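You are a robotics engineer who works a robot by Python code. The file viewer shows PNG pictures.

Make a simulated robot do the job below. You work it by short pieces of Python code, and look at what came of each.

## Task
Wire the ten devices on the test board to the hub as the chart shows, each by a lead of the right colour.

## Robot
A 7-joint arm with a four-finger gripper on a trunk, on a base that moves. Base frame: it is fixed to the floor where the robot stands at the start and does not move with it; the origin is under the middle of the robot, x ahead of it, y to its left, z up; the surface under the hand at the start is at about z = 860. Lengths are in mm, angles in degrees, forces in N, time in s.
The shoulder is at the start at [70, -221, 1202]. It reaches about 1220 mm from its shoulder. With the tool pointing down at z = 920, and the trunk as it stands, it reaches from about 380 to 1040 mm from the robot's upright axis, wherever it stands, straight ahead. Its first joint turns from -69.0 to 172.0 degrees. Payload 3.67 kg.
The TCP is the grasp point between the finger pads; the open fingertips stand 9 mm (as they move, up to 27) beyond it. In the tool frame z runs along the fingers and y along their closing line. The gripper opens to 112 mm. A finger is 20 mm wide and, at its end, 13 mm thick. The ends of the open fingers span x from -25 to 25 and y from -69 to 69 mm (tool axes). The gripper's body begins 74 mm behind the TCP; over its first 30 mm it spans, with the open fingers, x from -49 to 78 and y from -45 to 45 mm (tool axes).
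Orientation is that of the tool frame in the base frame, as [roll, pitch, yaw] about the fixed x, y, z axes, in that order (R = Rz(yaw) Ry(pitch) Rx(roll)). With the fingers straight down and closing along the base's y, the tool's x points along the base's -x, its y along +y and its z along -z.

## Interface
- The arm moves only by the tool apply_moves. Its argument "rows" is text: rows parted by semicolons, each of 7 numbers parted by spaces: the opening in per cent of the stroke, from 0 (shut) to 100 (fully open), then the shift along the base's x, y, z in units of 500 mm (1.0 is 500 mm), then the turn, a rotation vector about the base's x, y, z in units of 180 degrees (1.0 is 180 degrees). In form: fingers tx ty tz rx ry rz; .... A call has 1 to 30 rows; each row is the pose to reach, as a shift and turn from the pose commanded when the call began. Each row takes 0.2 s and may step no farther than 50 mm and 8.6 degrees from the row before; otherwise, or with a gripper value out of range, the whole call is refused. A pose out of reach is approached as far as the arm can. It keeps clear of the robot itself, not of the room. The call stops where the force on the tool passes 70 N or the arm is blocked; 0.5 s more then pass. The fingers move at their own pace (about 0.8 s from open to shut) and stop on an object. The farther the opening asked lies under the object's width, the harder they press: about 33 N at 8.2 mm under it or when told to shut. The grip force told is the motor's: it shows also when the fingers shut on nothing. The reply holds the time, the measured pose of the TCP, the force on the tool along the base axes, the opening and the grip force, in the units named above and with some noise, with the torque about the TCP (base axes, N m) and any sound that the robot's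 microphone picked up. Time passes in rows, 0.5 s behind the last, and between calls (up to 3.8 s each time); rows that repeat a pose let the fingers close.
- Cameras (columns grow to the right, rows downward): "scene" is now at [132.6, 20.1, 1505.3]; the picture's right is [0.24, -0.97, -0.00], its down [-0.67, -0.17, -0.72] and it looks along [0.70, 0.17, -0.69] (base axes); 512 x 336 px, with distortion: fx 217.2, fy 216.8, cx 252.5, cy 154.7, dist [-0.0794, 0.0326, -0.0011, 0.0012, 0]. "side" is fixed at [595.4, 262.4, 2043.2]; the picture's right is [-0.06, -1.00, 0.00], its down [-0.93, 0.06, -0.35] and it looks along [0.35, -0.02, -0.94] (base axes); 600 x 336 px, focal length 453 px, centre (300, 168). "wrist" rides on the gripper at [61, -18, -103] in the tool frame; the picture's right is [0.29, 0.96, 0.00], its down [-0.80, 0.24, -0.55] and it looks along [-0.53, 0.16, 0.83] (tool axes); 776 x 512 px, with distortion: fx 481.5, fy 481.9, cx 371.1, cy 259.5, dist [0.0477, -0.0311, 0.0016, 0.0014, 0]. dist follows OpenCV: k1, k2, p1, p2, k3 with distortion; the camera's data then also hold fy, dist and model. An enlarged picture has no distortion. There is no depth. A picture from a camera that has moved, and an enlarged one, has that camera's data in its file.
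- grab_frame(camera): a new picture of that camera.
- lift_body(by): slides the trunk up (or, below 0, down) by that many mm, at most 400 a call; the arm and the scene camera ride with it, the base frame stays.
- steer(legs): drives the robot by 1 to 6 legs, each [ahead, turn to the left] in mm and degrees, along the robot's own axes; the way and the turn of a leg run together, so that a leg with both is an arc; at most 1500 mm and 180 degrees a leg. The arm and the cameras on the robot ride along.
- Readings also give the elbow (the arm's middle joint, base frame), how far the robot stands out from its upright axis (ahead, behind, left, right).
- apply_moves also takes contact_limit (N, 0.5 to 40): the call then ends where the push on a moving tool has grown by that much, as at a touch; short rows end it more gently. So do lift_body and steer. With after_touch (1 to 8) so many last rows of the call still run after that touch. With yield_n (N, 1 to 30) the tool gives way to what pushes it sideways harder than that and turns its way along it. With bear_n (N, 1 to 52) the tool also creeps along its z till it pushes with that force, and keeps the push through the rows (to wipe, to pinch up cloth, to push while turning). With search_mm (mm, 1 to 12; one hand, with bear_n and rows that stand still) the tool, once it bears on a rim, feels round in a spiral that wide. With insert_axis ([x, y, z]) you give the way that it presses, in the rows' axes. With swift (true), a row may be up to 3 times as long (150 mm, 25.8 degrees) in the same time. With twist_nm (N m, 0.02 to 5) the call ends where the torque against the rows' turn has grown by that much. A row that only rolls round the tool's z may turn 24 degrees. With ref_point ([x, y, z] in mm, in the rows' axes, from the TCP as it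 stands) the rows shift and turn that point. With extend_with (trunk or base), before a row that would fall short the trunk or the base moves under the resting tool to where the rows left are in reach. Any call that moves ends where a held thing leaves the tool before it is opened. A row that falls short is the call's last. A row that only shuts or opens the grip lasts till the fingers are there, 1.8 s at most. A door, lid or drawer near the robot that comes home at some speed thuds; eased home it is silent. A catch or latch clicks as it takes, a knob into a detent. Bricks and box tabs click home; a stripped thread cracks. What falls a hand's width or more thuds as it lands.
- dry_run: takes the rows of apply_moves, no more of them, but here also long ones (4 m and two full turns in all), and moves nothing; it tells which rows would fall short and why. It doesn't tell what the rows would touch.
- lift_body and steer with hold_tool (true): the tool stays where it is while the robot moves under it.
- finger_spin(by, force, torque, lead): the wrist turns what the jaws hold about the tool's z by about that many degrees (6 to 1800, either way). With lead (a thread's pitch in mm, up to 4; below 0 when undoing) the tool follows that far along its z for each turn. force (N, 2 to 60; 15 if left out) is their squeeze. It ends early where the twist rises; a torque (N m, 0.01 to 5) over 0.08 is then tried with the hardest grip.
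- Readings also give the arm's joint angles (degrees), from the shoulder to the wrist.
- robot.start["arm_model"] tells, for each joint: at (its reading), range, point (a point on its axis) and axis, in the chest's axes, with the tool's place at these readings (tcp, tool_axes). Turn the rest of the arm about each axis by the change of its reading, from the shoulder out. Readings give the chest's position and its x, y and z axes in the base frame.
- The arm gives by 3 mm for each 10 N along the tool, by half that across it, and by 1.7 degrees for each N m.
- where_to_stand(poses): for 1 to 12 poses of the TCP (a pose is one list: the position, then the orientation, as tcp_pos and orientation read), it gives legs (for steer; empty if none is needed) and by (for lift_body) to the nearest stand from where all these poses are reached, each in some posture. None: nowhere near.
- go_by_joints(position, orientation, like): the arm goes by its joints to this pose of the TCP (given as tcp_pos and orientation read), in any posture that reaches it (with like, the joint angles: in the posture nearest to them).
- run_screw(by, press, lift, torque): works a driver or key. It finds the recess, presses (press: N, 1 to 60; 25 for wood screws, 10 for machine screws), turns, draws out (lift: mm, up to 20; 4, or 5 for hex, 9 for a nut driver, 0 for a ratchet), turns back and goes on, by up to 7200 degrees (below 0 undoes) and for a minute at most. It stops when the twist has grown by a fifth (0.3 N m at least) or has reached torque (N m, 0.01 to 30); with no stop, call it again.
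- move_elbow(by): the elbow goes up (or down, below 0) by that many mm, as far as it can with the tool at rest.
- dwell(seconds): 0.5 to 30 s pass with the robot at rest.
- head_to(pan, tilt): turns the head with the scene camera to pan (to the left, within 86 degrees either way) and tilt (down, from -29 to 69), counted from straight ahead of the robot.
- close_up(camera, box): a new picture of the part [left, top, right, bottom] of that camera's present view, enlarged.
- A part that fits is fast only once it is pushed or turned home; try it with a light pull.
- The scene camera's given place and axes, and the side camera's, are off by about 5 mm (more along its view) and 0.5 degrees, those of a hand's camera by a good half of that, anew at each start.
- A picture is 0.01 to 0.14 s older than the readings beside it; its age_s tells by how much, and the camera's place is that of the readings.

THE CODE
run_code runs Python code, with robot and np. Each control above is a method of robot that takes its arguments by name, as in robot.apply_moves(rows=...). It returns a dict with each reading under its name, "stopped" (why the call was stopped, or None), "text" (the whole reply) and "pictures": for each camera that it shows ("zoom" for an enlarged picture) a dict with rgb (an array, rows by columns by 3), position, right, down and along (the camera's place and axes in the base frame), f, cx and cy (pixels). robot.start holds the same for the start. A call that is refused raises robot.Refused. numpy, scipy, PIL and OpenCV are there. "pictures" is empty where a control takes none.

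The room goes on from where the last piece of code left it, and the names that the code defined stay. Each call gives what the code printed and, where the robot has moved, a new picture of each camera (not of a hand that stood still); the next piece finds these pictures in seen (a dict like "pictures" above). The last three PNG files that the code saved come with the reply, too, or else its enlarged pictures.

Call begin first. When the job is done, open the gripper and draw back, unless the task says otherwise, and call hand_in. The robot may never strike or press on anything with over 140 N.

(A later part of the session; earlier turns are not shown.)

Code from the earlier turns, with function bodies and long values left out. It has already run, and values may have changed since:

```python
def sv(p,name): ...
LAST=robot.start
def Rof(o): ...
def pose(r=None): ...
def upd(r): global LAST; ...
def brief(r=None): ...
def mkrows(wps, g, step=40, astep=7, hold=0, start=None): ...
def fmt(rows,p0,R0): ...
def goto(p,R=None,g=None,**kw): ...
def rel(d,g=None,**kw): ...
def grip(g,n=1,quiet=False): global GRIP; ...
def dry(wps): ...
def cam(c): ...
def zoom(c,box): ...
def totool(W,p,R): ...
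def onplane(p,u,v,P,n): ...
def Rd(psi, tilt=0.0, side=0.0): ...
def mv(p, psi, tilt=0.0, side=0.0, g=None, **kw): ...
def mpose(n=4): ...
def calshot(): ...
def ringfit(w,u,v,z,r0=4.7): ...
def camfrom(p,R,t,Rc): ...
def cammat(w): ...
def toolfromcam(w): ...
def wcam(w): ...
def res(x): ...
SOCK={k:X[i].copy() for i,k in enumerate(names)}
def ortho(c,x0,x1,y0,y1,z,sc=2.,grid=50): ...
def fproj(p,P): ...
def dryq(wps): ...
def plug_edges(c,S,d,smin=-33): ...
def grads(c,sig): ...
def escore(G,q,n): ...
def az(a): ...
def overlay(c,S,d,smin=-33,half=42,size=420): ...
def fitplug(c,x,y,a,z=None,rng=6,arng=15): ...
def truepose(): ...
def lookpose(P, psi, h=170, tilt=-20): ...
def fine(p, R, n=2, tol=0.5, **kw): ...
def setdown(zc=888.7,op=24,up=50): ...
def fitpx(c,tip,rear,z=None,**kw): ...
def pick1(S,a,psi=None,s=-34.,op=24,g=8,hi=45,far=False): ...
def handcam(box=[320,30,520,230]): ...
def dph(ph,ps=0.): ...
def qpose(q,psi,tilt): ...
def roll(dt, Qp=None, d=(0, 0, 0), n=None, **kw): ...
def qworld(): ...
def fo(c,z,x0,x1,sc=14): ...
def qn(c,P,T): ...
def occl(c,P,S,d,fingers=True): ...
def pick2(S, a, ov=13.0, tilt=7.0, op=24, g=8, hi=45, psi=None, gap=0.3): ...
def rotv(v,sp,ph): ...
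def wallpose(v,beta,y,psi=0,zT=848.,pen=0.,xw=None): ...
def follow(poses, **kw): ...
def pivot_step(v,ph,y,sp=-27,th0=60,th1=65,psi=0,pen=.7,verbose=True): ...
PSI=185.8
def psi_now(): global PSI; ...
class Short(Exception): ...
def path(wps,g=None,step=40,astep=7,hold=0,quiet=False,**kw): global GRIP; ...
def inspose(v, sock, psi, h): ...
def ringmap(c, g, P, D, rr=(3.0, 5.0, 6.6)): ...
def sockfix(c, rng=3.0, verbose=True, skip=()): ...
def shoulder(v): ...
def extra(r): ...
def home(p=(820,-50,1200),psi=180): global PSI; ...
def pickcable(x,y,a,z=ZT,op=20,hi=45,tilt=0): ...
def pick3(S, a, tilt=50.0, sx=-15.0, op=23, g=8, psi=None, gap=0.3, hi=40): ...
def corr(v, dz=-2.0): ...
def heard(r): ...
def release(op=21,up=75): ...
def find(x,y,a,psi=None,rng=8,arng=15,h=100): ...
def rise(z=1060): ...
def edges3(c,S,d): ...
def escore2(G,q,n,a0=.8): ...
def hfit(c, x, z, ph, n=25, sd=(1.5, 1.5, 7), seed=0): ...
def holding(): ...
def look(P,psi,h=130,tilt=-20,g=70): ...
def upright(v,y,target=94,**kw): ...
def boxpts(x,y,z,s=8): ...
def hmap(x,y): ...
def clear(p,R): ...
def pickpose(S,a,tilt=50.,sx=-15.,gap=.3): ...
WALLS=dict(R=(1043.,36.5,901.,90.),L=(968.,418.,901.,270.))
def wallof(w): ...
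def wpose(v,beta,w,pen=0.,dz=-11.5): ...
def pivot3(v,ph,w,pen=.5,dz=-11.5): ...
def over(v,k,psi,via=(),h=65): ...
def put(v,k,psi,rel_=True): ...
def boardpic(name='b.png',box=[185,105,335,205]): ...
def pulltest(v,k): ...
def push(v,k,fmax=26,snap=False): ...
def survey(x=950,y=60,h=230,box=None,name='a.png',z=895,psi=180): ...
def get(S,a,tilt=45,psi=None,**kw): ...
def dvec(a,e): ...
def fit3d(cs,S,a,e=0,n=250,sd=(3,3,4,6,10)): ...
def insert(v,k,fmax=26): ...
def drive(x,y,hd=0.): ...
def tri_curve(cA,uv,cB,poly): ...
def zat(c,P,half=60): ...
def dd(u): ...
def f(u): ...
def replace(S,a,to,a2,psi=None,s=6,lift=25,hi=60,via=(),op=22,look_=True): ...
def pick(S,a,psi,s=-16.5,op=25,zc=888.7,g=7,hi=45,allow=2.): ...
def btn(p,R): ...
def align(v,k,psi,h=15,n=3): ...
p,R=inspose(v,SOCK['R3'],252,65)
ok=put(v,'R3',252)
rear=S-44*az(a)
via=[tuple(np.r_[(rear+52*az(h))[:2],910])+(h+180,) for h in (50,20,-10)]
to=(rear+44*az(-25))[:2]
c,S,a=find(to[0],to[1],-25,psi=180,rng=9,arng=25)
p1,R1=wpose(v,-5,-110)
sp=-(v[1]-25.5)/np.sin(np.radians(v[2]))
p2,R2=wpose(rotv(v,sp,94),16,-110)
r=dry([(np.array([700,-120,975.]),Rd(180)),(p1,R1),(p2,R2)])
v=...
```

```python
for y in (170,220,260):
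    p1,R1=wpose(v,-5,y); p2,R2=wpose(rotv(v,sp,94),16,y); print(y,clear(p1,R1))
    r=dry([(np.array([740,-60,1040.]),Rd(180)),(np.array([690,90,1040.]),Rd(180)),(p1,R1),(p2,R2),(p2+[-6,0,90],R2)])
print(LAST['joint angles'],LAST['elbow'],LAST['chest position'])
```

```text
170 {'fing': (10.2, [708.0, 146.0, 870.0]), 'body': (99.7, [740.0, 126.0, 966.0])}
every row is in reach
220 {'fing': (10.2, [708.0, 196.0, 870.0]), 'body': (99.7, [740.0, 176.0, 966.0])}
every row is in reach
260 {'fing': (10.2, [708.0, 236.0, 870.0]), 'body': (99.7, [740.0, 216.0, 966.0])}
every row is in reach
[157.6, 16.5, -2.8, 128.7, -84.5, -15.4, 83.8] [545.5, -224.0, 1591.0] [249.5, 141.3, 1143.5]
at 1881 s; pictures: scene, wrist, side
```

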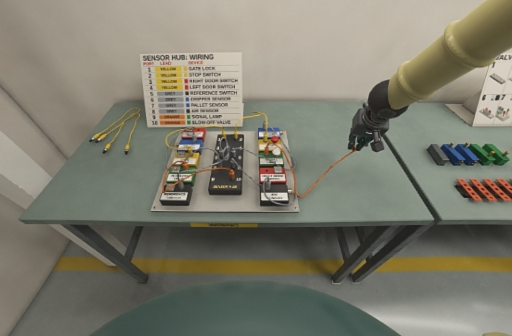

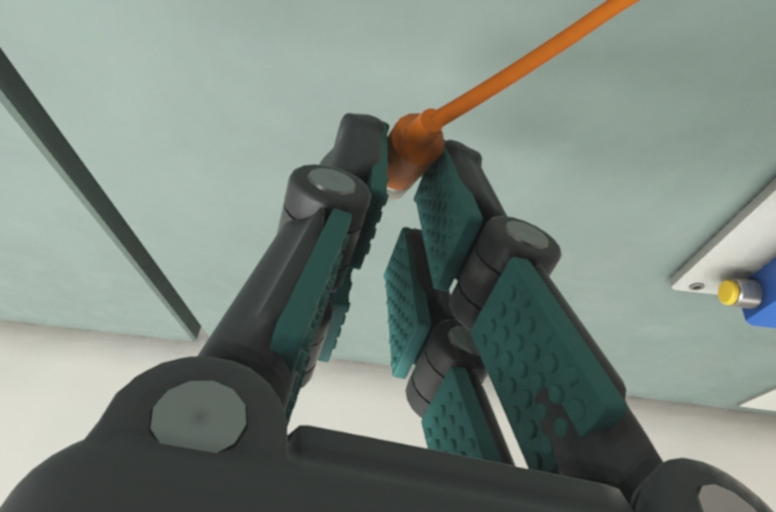

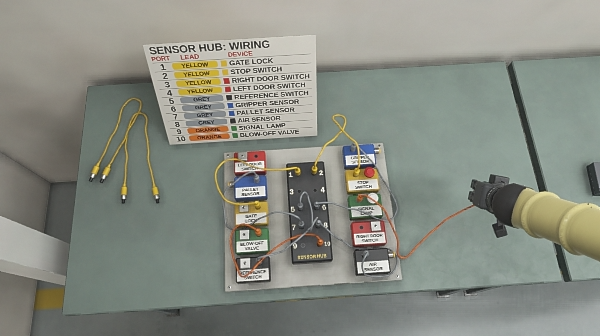

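```python
mv([760,-110,1010],180,0,step=18,quiet=True)
mv([700,20,1030],180,0,step=18,quiet=True)
mv([682,190,1010],180,-5,step=18,quiet=True)
boardpic('b.png',box=[190,120,330,225])
```

```text
at 1888 s; pictures: scene, wrist, side, b.png
```

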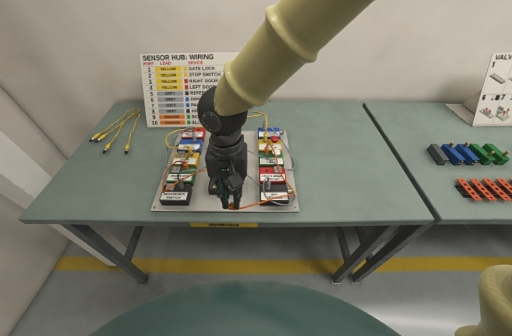

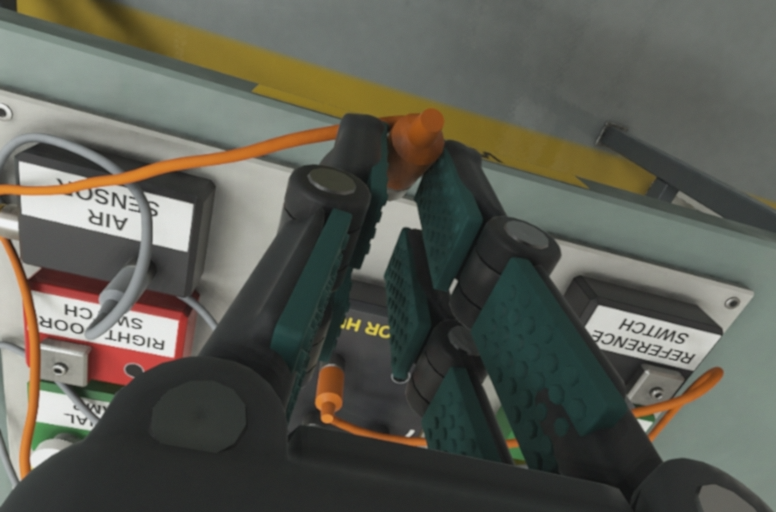

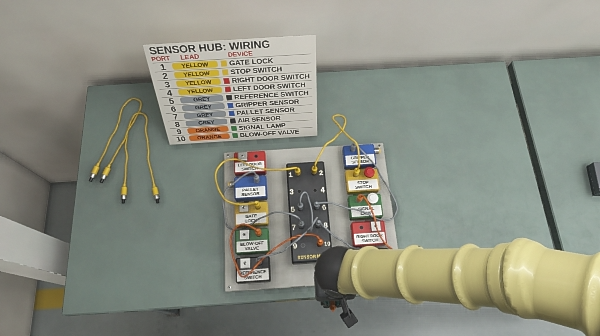

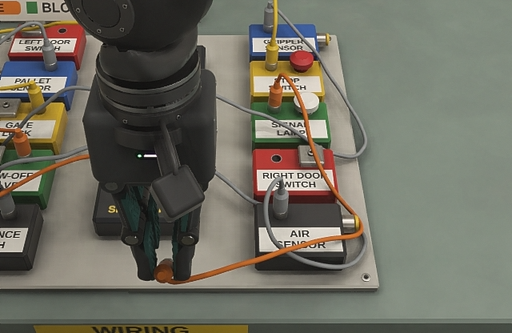

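```python
v,im=upright(v,190,target=96); sv(im,'a.png'); print(v)
p,R=inspose(v,SOCK['h9'],270,50)
mv([700,215,p[2]+10],225,0,step=15,quiet=True)
mv(p+[-75,0,0],270,90-v[2],step=15,quiet=True)
boardpic('b.png',box=[170,120,320,225])
```

```text
F [-2.7, 0.8, 0.9] 14.5 4.8
hand fit [(0.54, [15.0, 46.8, 96.5]), (0.54, [15.0, 46.8, 96.5]), (0.54, [15.0, 46.8, 96.5])]
wanted [14.11 44.15 96.  ] got [15.01 46.83 96.5 ]
hand fit [(0.55, [15.0, 47.1, 96.3]), (0.55, [15.0, 47.1, 96.3]), (0.55, [15.0, 47.1, 96.3])]
[15.04 47.12 96.32]
at 1904 s; pictures: scene, wrist, side, a.png, b.png
```

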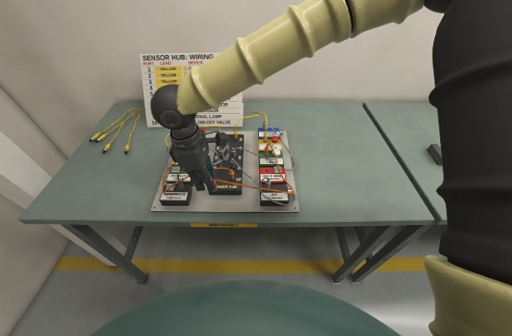

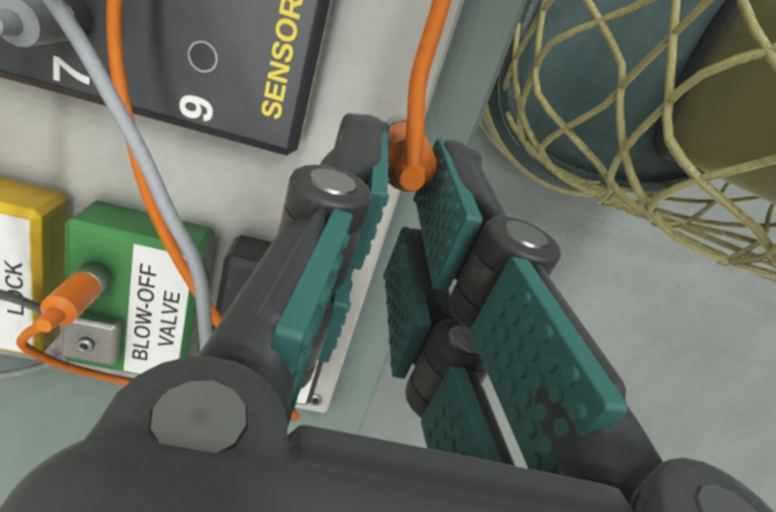

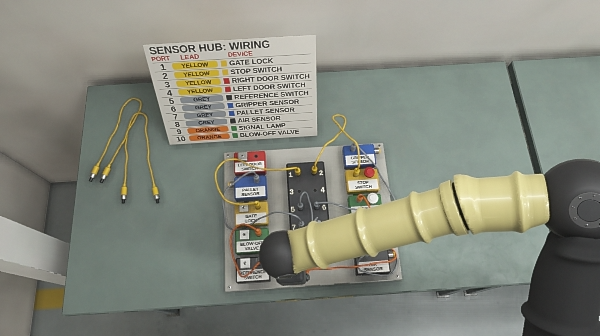

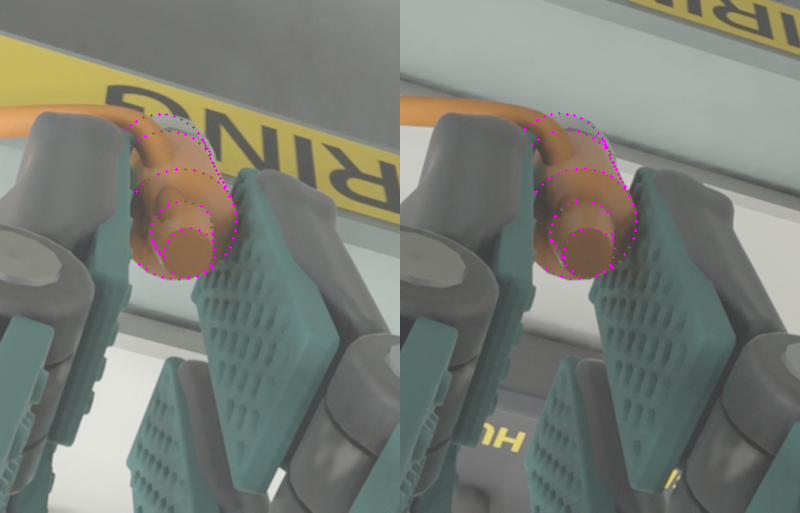

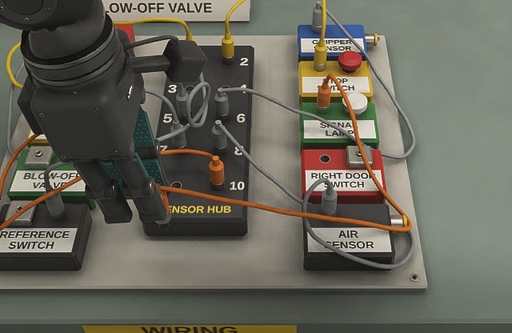

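```python
p,R=inspose(v,SOCK['h9'],290,50)
mv(p+[-50,0,0],290,90-v[2],step=15,quiet=True)
v,im=over(v,'h9',290,h=50); print(v)
boardpic('b.png',box=[170,120,320,225])
```

```text
clear {'fing': (20.7, [788.0, 284.0, 922.0]), 'body': (80.4, [860.0, 251.0, 1026.0])}
hand fit [(0.56, [15.1, 47.1, 96.4]), (0.56, [15.1, 47.1, 96.4]), (0.56, [15.1, 47.1, 96.4])]
[15.09 47.08 96.35]
at 1906 s; pictures: scene, wrist, side, b.png
```

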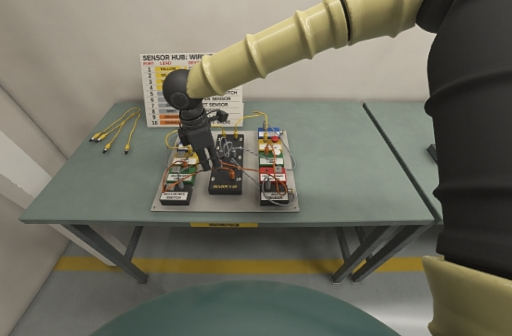

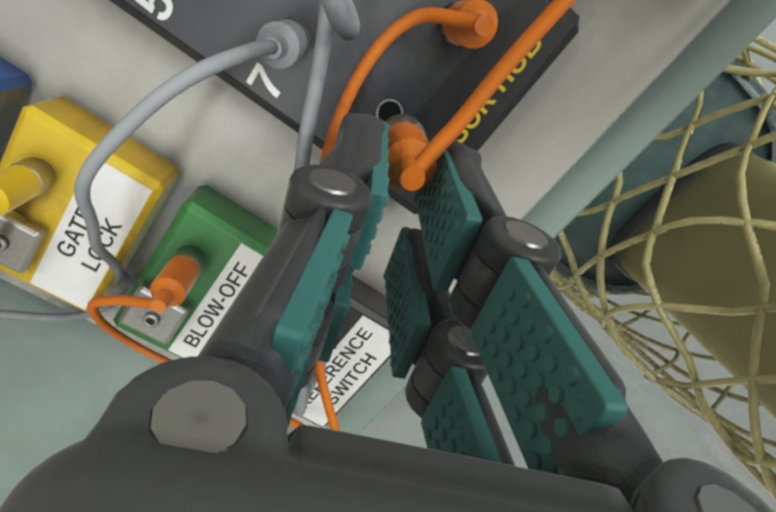

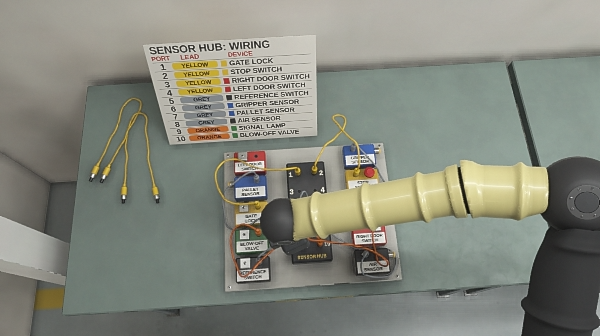

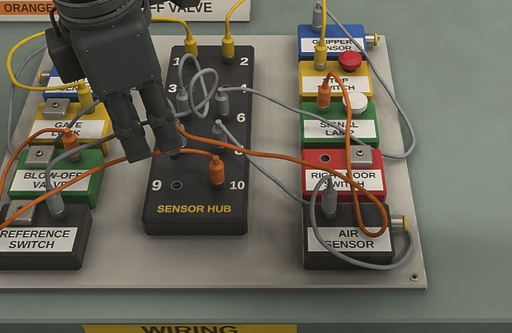

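```python
ok=put(v,'h9',290)
if ok:
    rise(1150); mv([850,150,1200],180,0,quiet=True); c=survey(880,230,h=300,box=(700,1110,-20,470),z=901,name='a.png'); boardpic('b.png',box=[140,100,320,225])
```

```text
{}
hover fix None
{}
align err [ 0.31 -0.43  1.27] tilt err [-0.16  0.14 -0.28]
t 1911.8 p [807.6, 269.3, 951.1] psi 290 F [-1.3, 1.2, -0.7] w 14.6 gf 32.8 stopped in row 10: the force on the tool changed by as much as was ask []
first stop [-0.11  1.35  5.43] [-1.3, 1.2, -0.7] []
push [0.3, 1.7, 3.9, 7.4, 8.4, 11.4, 9.6, (9.2, 'heard: snap'), 12.6, 13.0, 17.5] [-3.8, -0.4, 17.5] [ 0.15 -0.69 -1.1 ]
pull [2.8, -0.1, -1.3, -5.9] [ 0.02 -0.79 -0.7 ]
h9 seated
at 1933 s; pictures: scene, wrist, side, a.png, b.png
```

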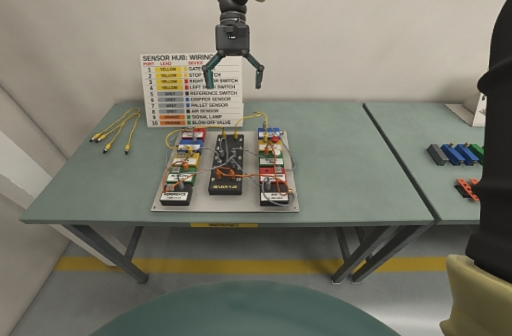

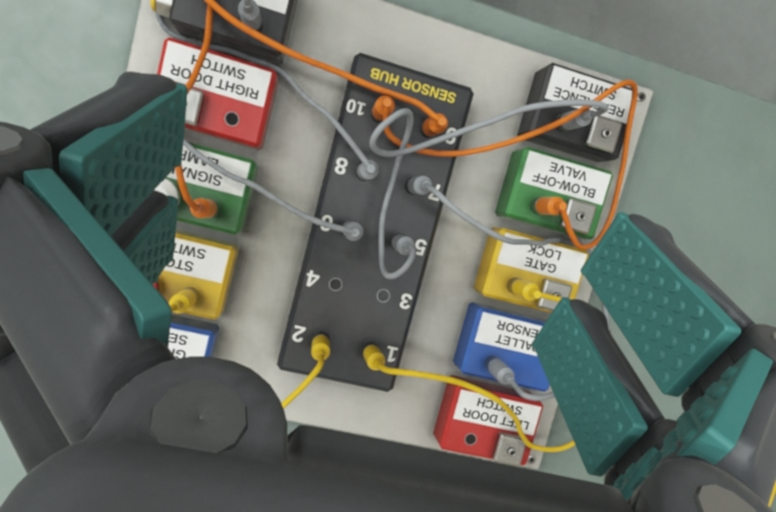

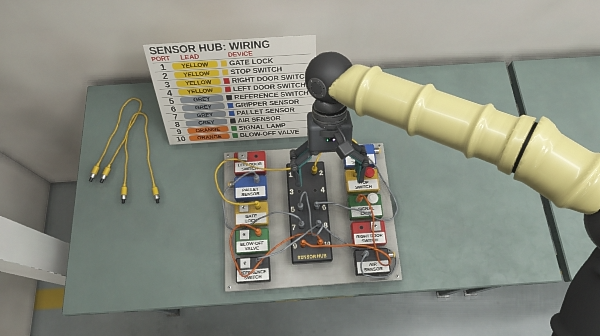

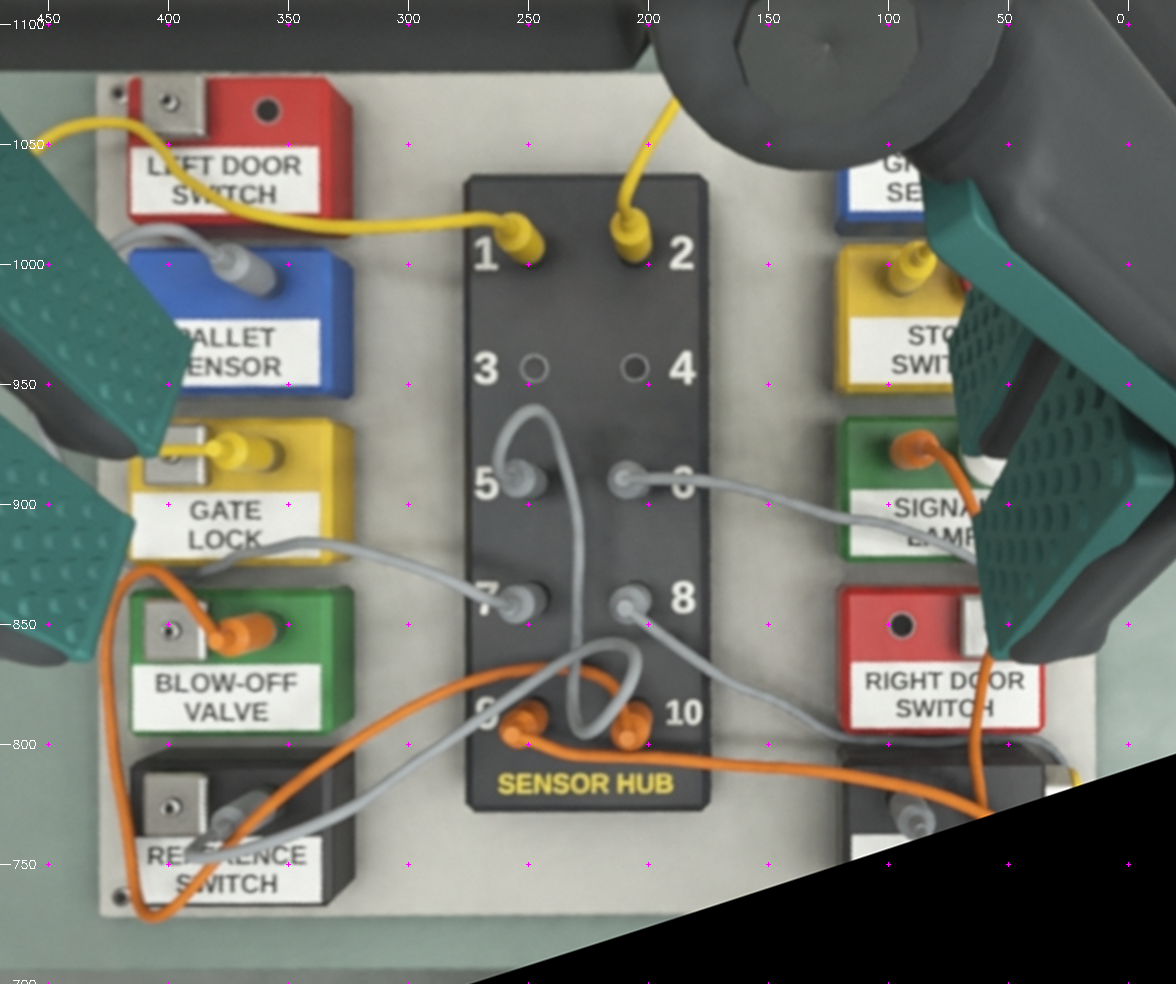

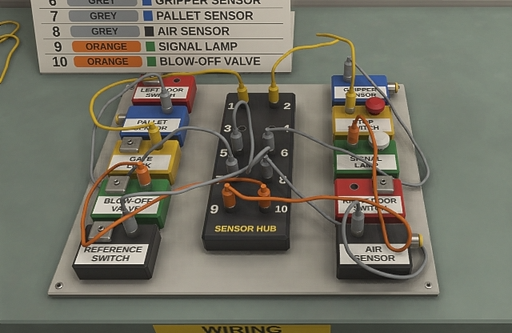

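```python
mv([830,60,1230],180,0,quiet=True)
drive(235,520)
upd(robot.head_to(pan=-10,tilt=42))
print(pose()[0],PSI,LAST['joint angles'])
mv([950,620,1230],180,-10,quiet=True)
c=look([1130,720,867],180,h=300,tilt=-15,g=100)
print(pose()[0])
sv(ortho(c,940,1340,560,880,866,2.6),'a.png')
z1=zoom('side',[70,80,190,215]); sv(z1 if isinstance(z1,np.ndarray) else z1['rgb'],'b.png')
```

```text
[240.1, 509.4, 0.4] None
[ 821.4  432.7 1226.6] 180.3003490670909 [152.4, 31.4, 50.6, 113.5, -42.2, -76.0, 57.2]
[1089.   676.4 1156. ]
at 1950 s; pictures: scene, wrist, side, a.png, b.png
```

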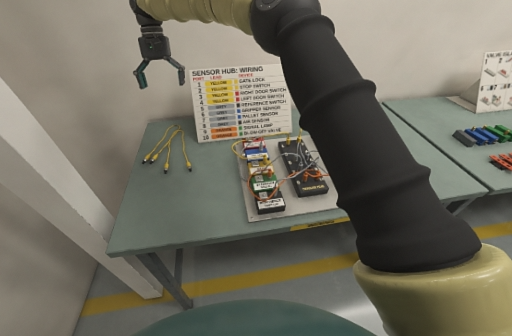

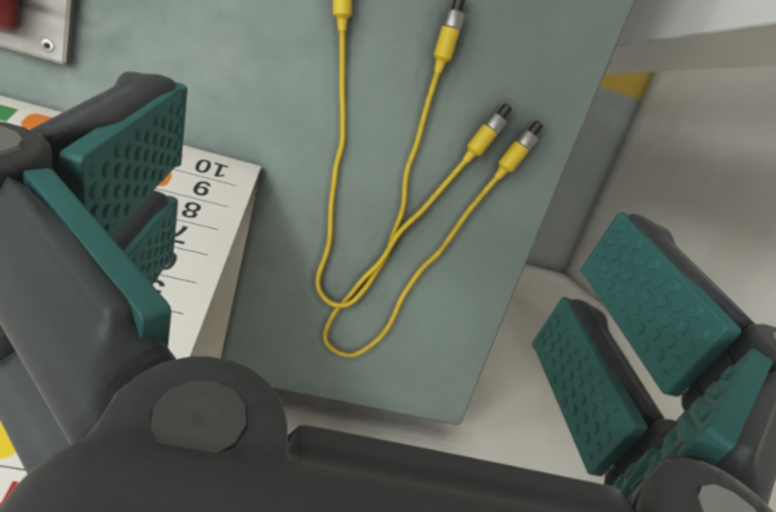

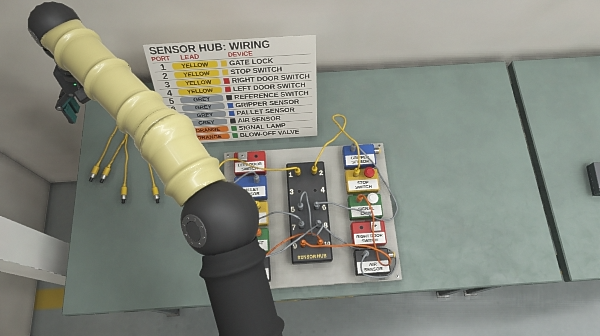

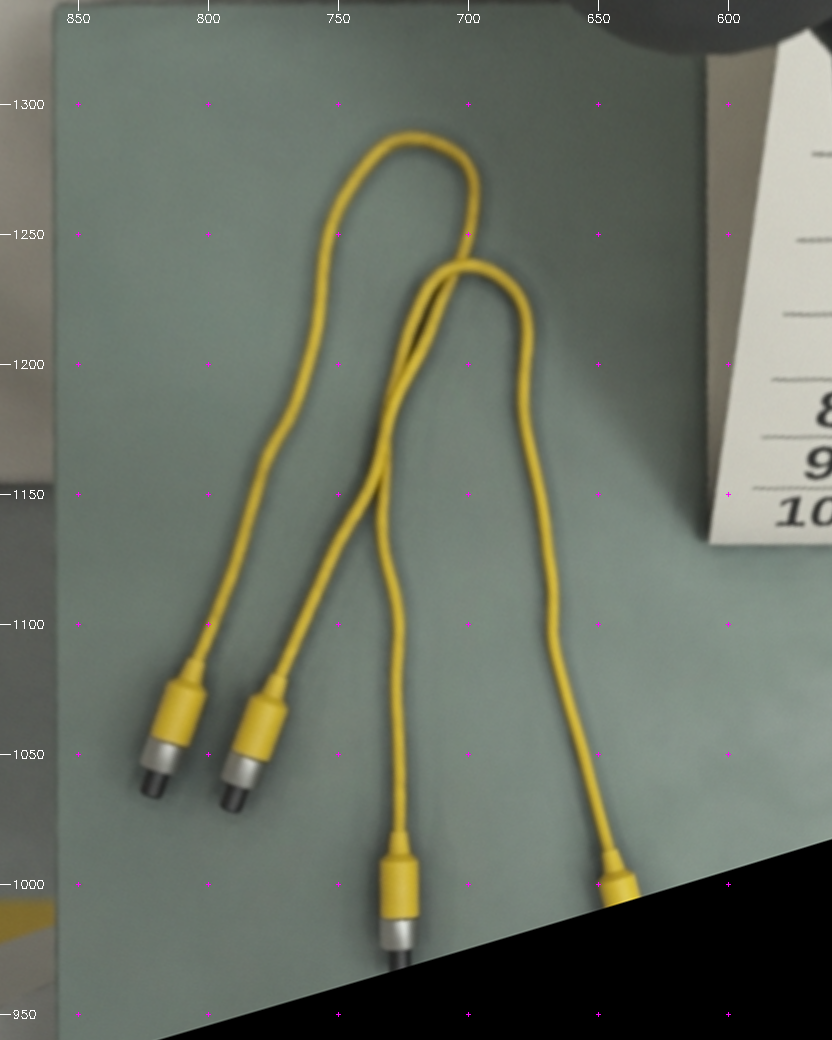

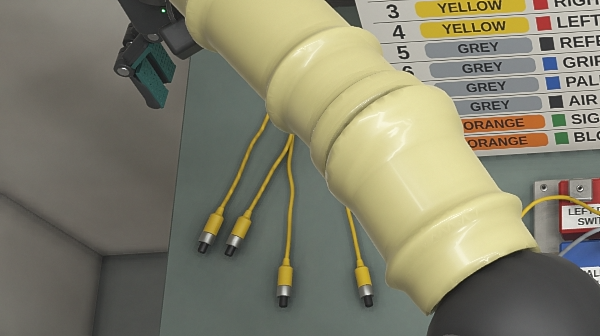

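```python
z1=zoom('wrist',[305,200,445,330]); sv(z1 if isinstance(z1,np.ndarray) else z1['rgb'],'a.png')
```

```text
at 1950 s; pictures: a.png
```

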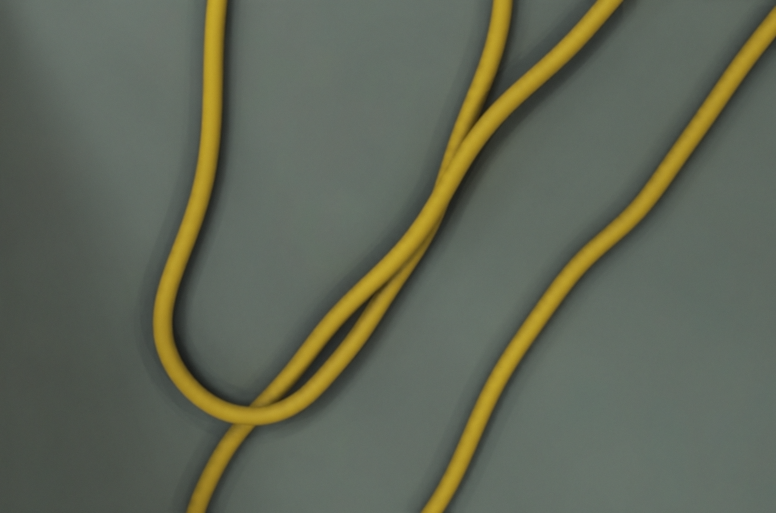

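```python
c=look([1080,755,867],180,h=130,tilt=-20)
SC,aC,sc=fitplug(c,1037,788,160,rng=8); print(SC,aC,sc)
sv(ortho(c,1000,1170,650,850,863,4,grid=25),'a.png')
```

```text
[1038.97  787.77  867.2 ] 159.83908062228326 2.492437748214311
at 1952 s; pictures: scene, wrist, side, a.png
```

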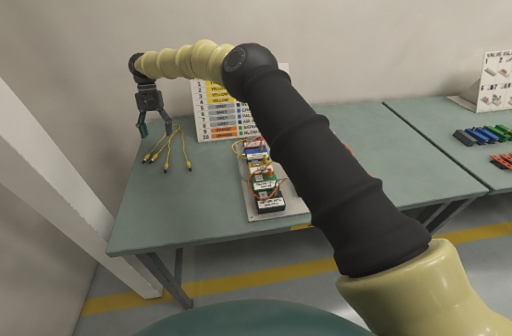

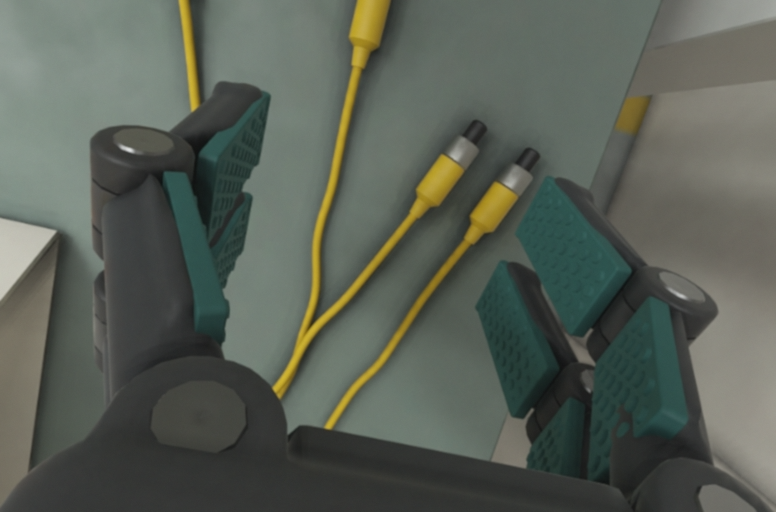

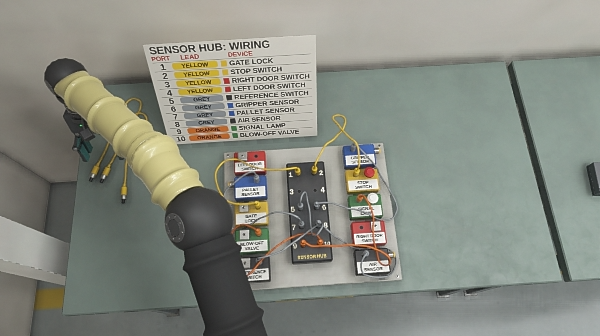

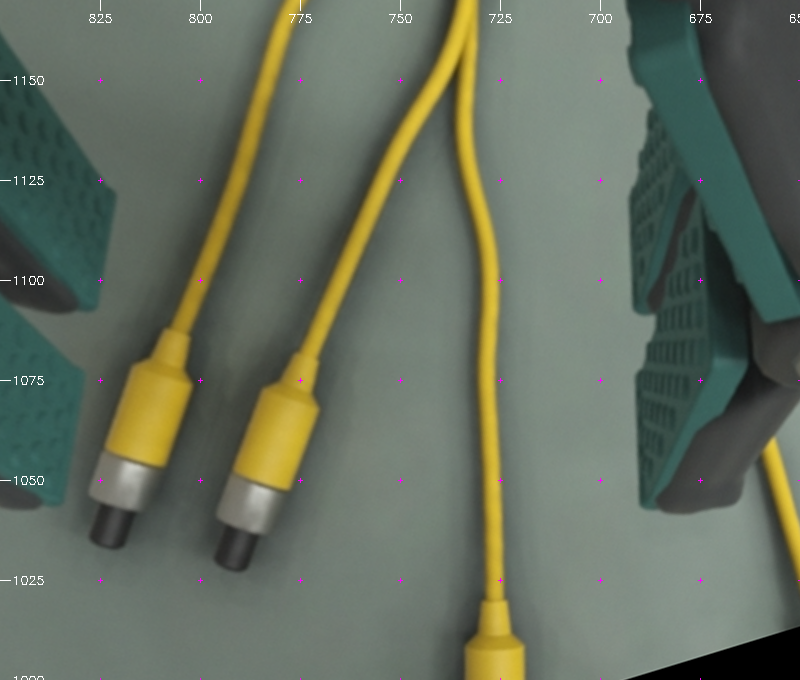

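```python
S0=SC+2*az(aC+90)
replace(S0,aC,(1012,688),186,s=12,lift=28,op=19,via=[(1012,745,917,172),(1003,700,915,184)],look_=False)
c=look([1130,720,867],180,h=300,tilt=-15,g=100)
sv(ortho(c,940,1340,560,880,866,2.6),'a.png')
z1=zoom('wrist',[285,160,465,370]); sv(z1 if isinstance(z1,np.ndarray) else z1['rgb'],'b.png')
```

```text
t 1960.5 p [1027.6, 790.3, 888.6] o [-180.0, 0.0, 160.2] F [0.1, 0.1, 0.5] T [0.02, -0.01, -0.03] w 14.7 gf 20.3 stop None
at 1974 s; pictures: scene, wrist, side, a.png, b.png
```

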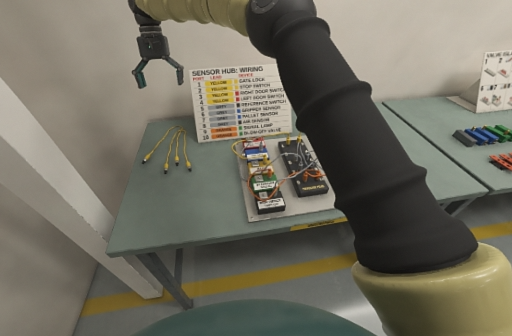

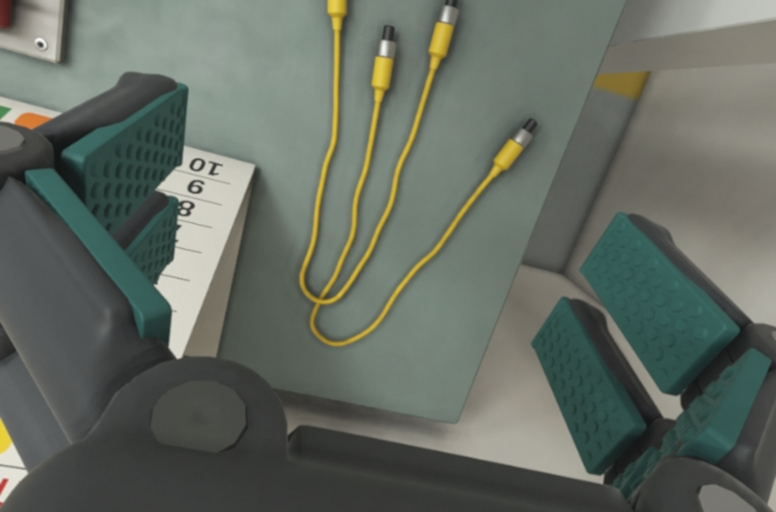

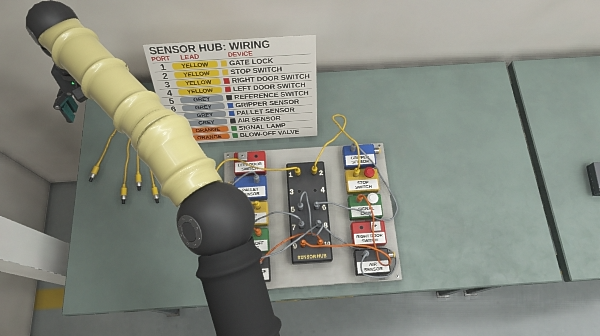

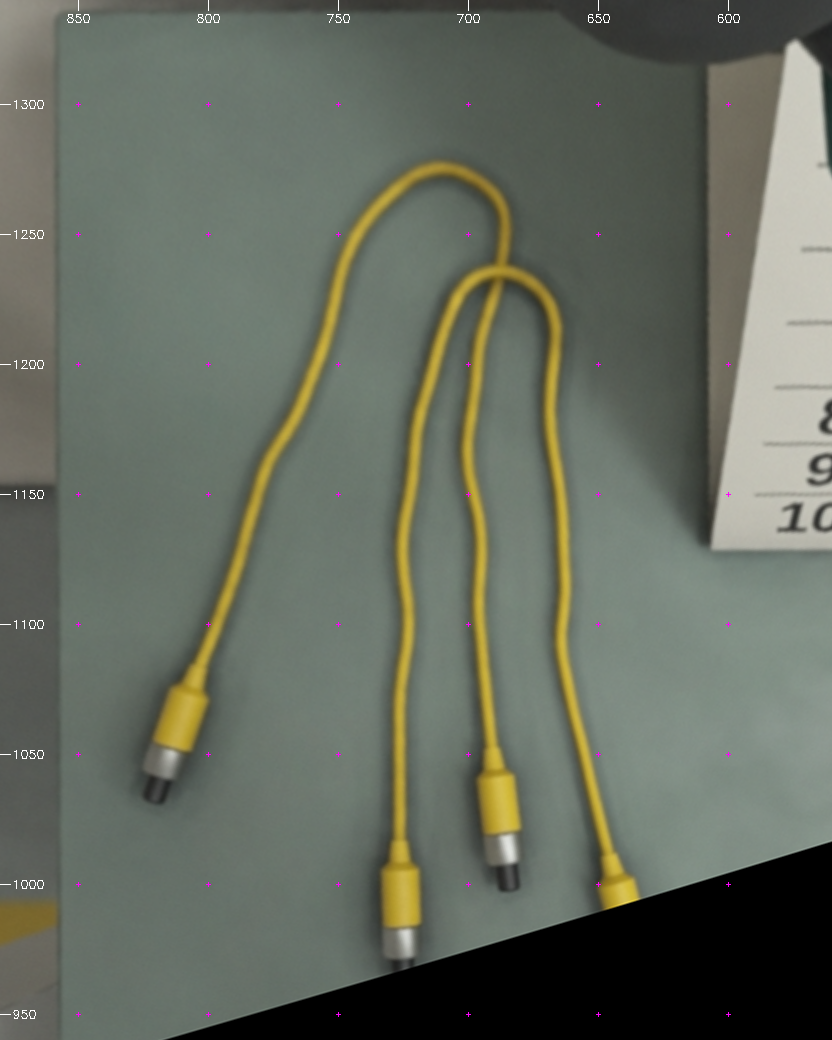

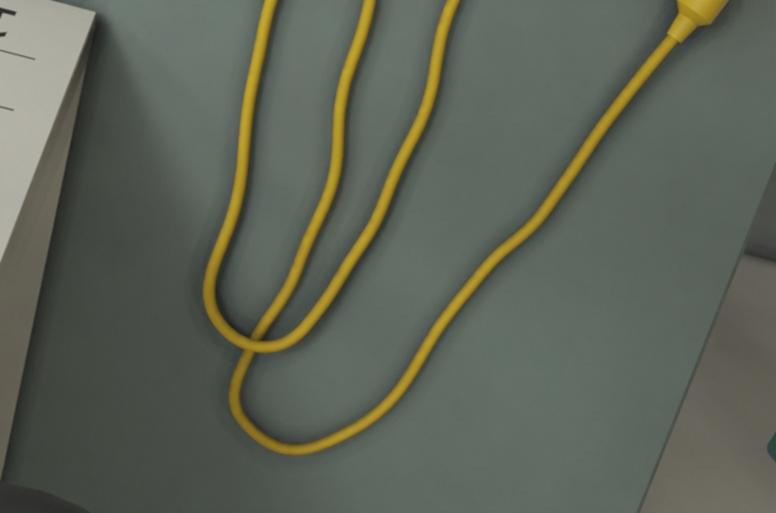

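```python
c,S,a=find(973,727,180,psi=180,rng=8,arng=15)
replace(S,a,(860,545),265,s=6,lift=60,op=21,via=[(1000,690,1020,190),(980,620,1060,215),(900,570,1000,250),(862,545,940,265)],look_=False)
c=survey(1000,640,h=280,box=(790,1240,460,860),z=866,name='a.png')
```

```text
plug [972.66 724.59 867.2 ] 182.0 2.29
t 1981.5 p [970.2, 724.5, 890.7] o [-179.9, 0.2, -178.4] F [0.7, 0.2, -0.1] T [-0.01, -0.01, 0.04] w 15.2 gf 20.6 stop None
t 1993.8 p [858.5, 538.8, 890.5] psi 265 F [0.0, -0.5, 1.3] w 15.2 gf 19.8 stopped in row 11: the force on the tool changed by as much as was ask []
at 2001 s; pictures: scene, wrist, side, a.png
```

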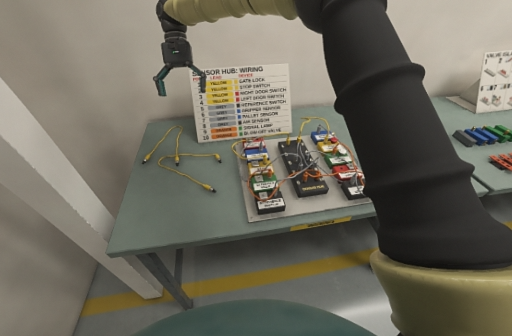

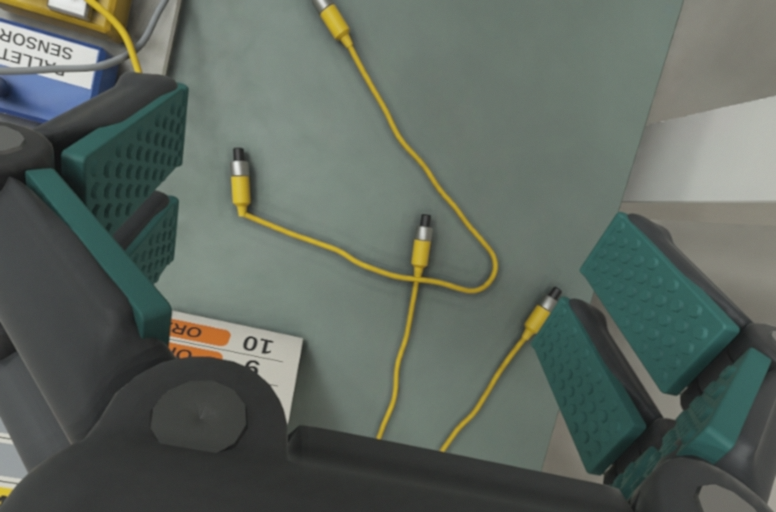

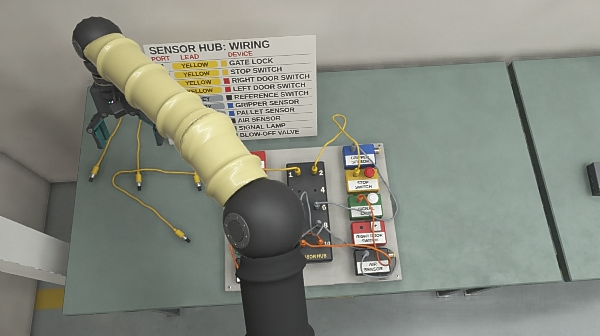

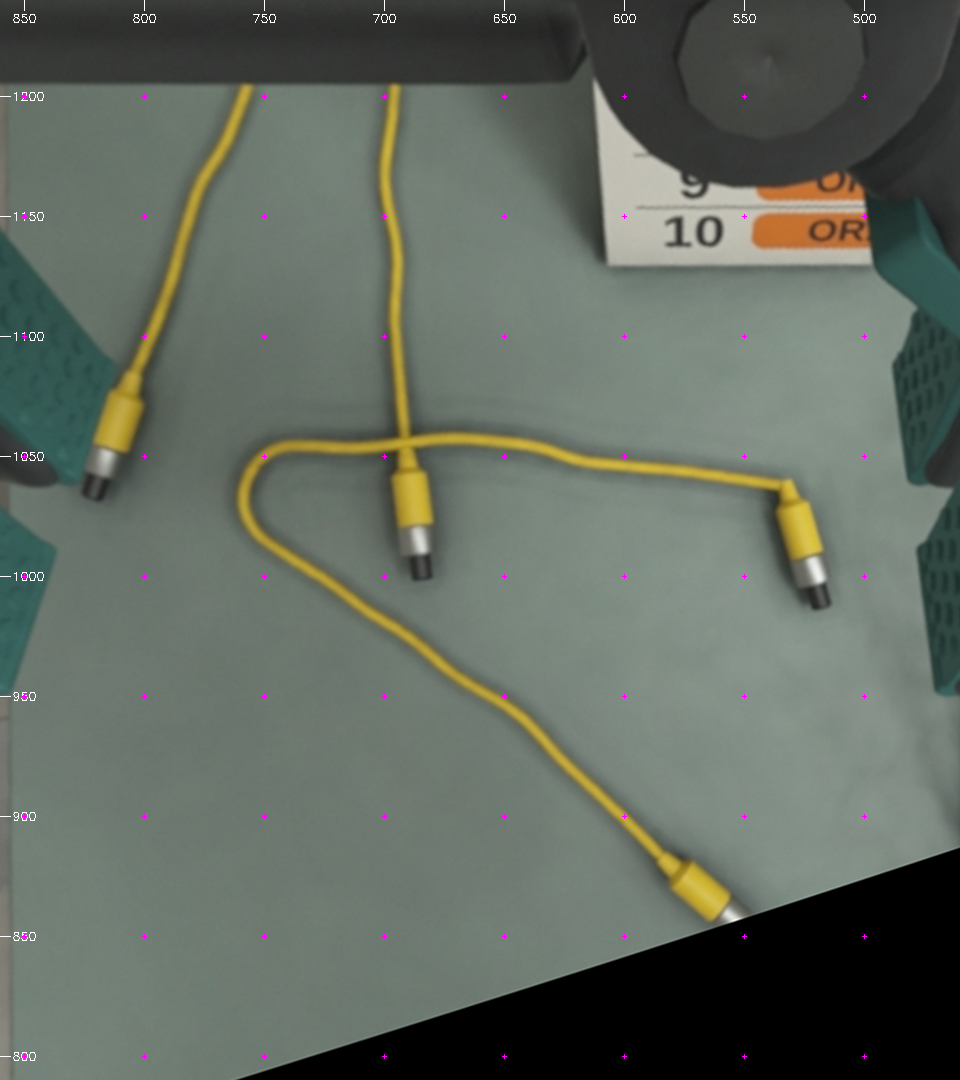

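```python
c,S,a=find(857,550,228,psi=180,rng=10,arng=20)
replace(S,a,(790,690),195,s=6,lift=20,op=21,via=[(815,600,910,215)],look_=False)
c,S,a=find(996,520,195,psi=180,rng=14,arng=25)
sv(overlay(c,S,az(a)),'a.png')
```

```text
plug [854.27 551.31 867.2 ] 229.2 2.29
t 2011.9 p [850.6, 545.5, 889.8] o [-179.8, 0.0, -131.0] F [-0.1, -0.7, 0.8] T [-0.01, 0.02, -0.02] w 14.7 gf 21.0 stop None
plug [995.83 521.51 867.2 ] 196.6 2.26
at 2024 s; pictures: scene, wrist, side, a.png
```

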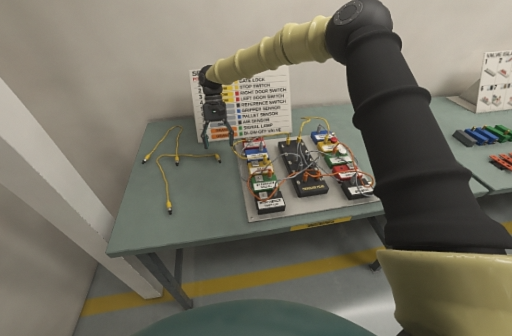

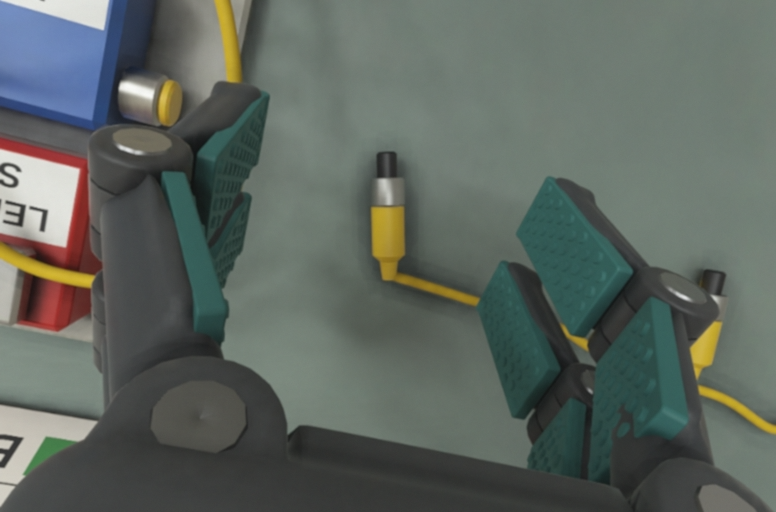

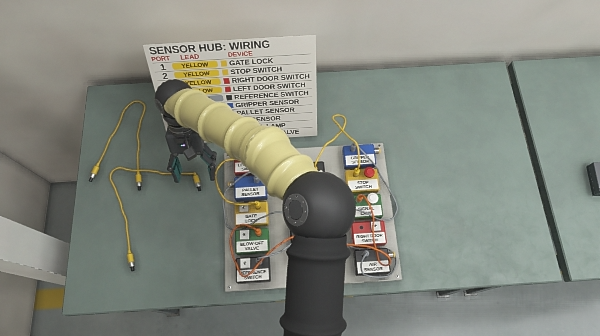

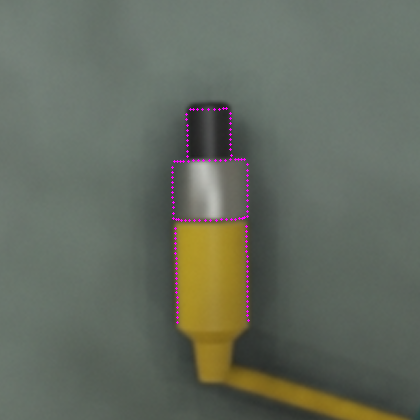

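```python
replace(S,a,(1012,522),272,s=-6,lift=30,op=21,via=[(1005,520,918,235)],look_=False)
c,S,a=find(1012,522,272,psi=180,rng=10,arng=25)
sv(overlay(c,S,az(a)),'a.png'); print(clear(*pickpose(S,a,45)))
```

```text
t 2031.8 p [1002.6, 522.6, 891.1] o [179.8, 0.2, -163.4] F [0.5, -0.6, -0.5] T [0.0, -0.01, 0.03] w 15.2 gf 19.7 stop None
t 2039.4 p [1013.7, 527.9, 890.4] psi 271 F [0.3, 0.3, 1.5] w 14.8 gf 19.6 stopped in row 10: the force on the tool changed by as much as was ask []
plug [1014.72  522.83  867.2 ] 271.6 2.39
{'fing': (3.7, [990.0, 548.0, 864.0]), 'body': (31.3, [961.0, 681.0, 891.0])}
at 2047 s; pictures: scene, wrist, side, a.png
```

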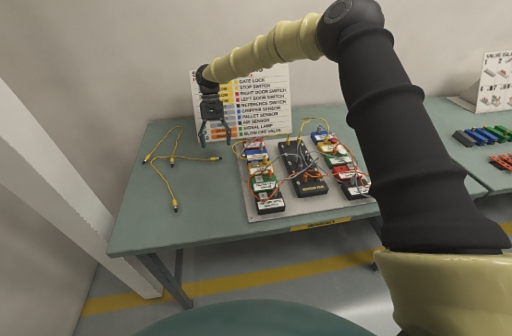

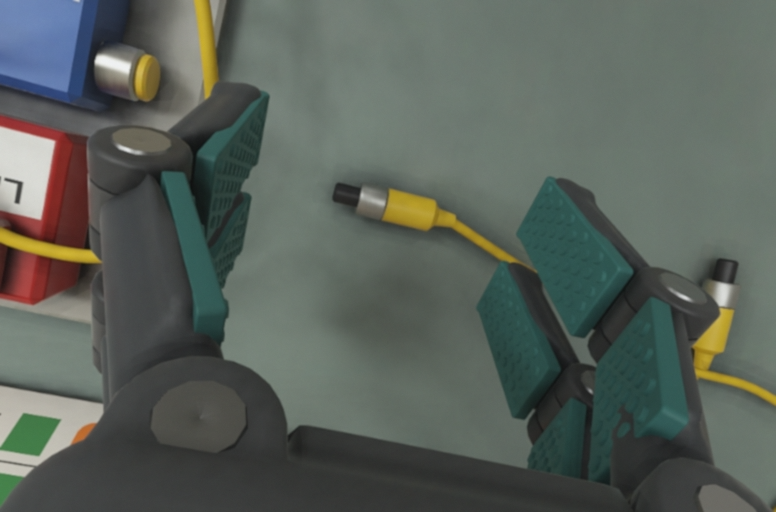

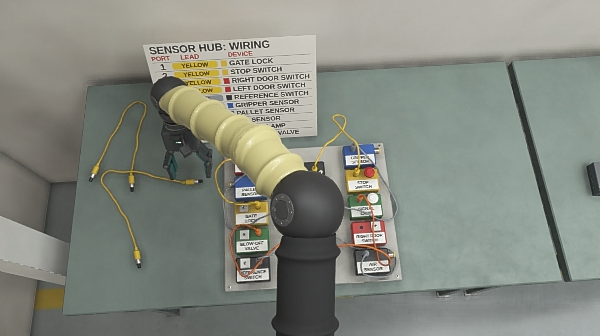

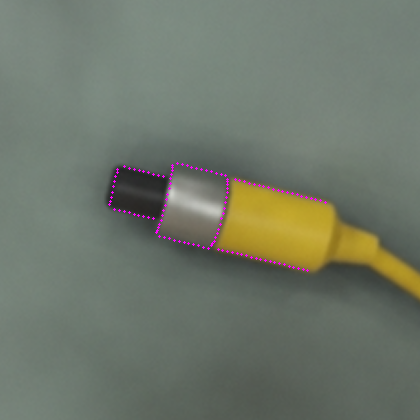

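```python
v,im=get(S,a,tilt=45)
WALLS['HL']=(960.,277.,901.,270.)
mv([990,580,1030],92,25,step=18,quiet=True)
mv([950,520,1045],90,10,step=18,quiet=True)
mv([958,292,1035],90,-5,step=18,quiet=True)
print(clear(*wpose(v,-5,'HL')))
boardpic('b.png',box=[130,110,330,240])
```

```text
{'fing': (3.7, [990.0, 548.0, 864.0]), 'body': (31.3, [961.0, 681.0, 891.0])}
at grip [-0.73 -0.79  0.9 ] True shoulder in hand [ 5.51  0.25 37.71]
t 2057.8 p [1012.8, 547.8, 896.9] o [179.9, 45.0, 91.4] F [0.7, -1.1, -0.1] T [0.0, -0.03, 0.02] w 14.4 gf 19.5 stop None
hand fit [(0.65, [3.2, 38.3, 135.1]), (0.65, [3.2, 38.3, 135.1]), (0.65, [3.2, 38.2, 135.2])]
expected [  5.51  37.71 135.  ] fit [  3.22  38.27 135.12]
{'fing': (9.4, [936.0, 257.0, 910.0]), 'body': (61.2, [1006.0, 239.0, 1007.0])}
at 2066 s; pictures: scene, wrist, side, b.png
```

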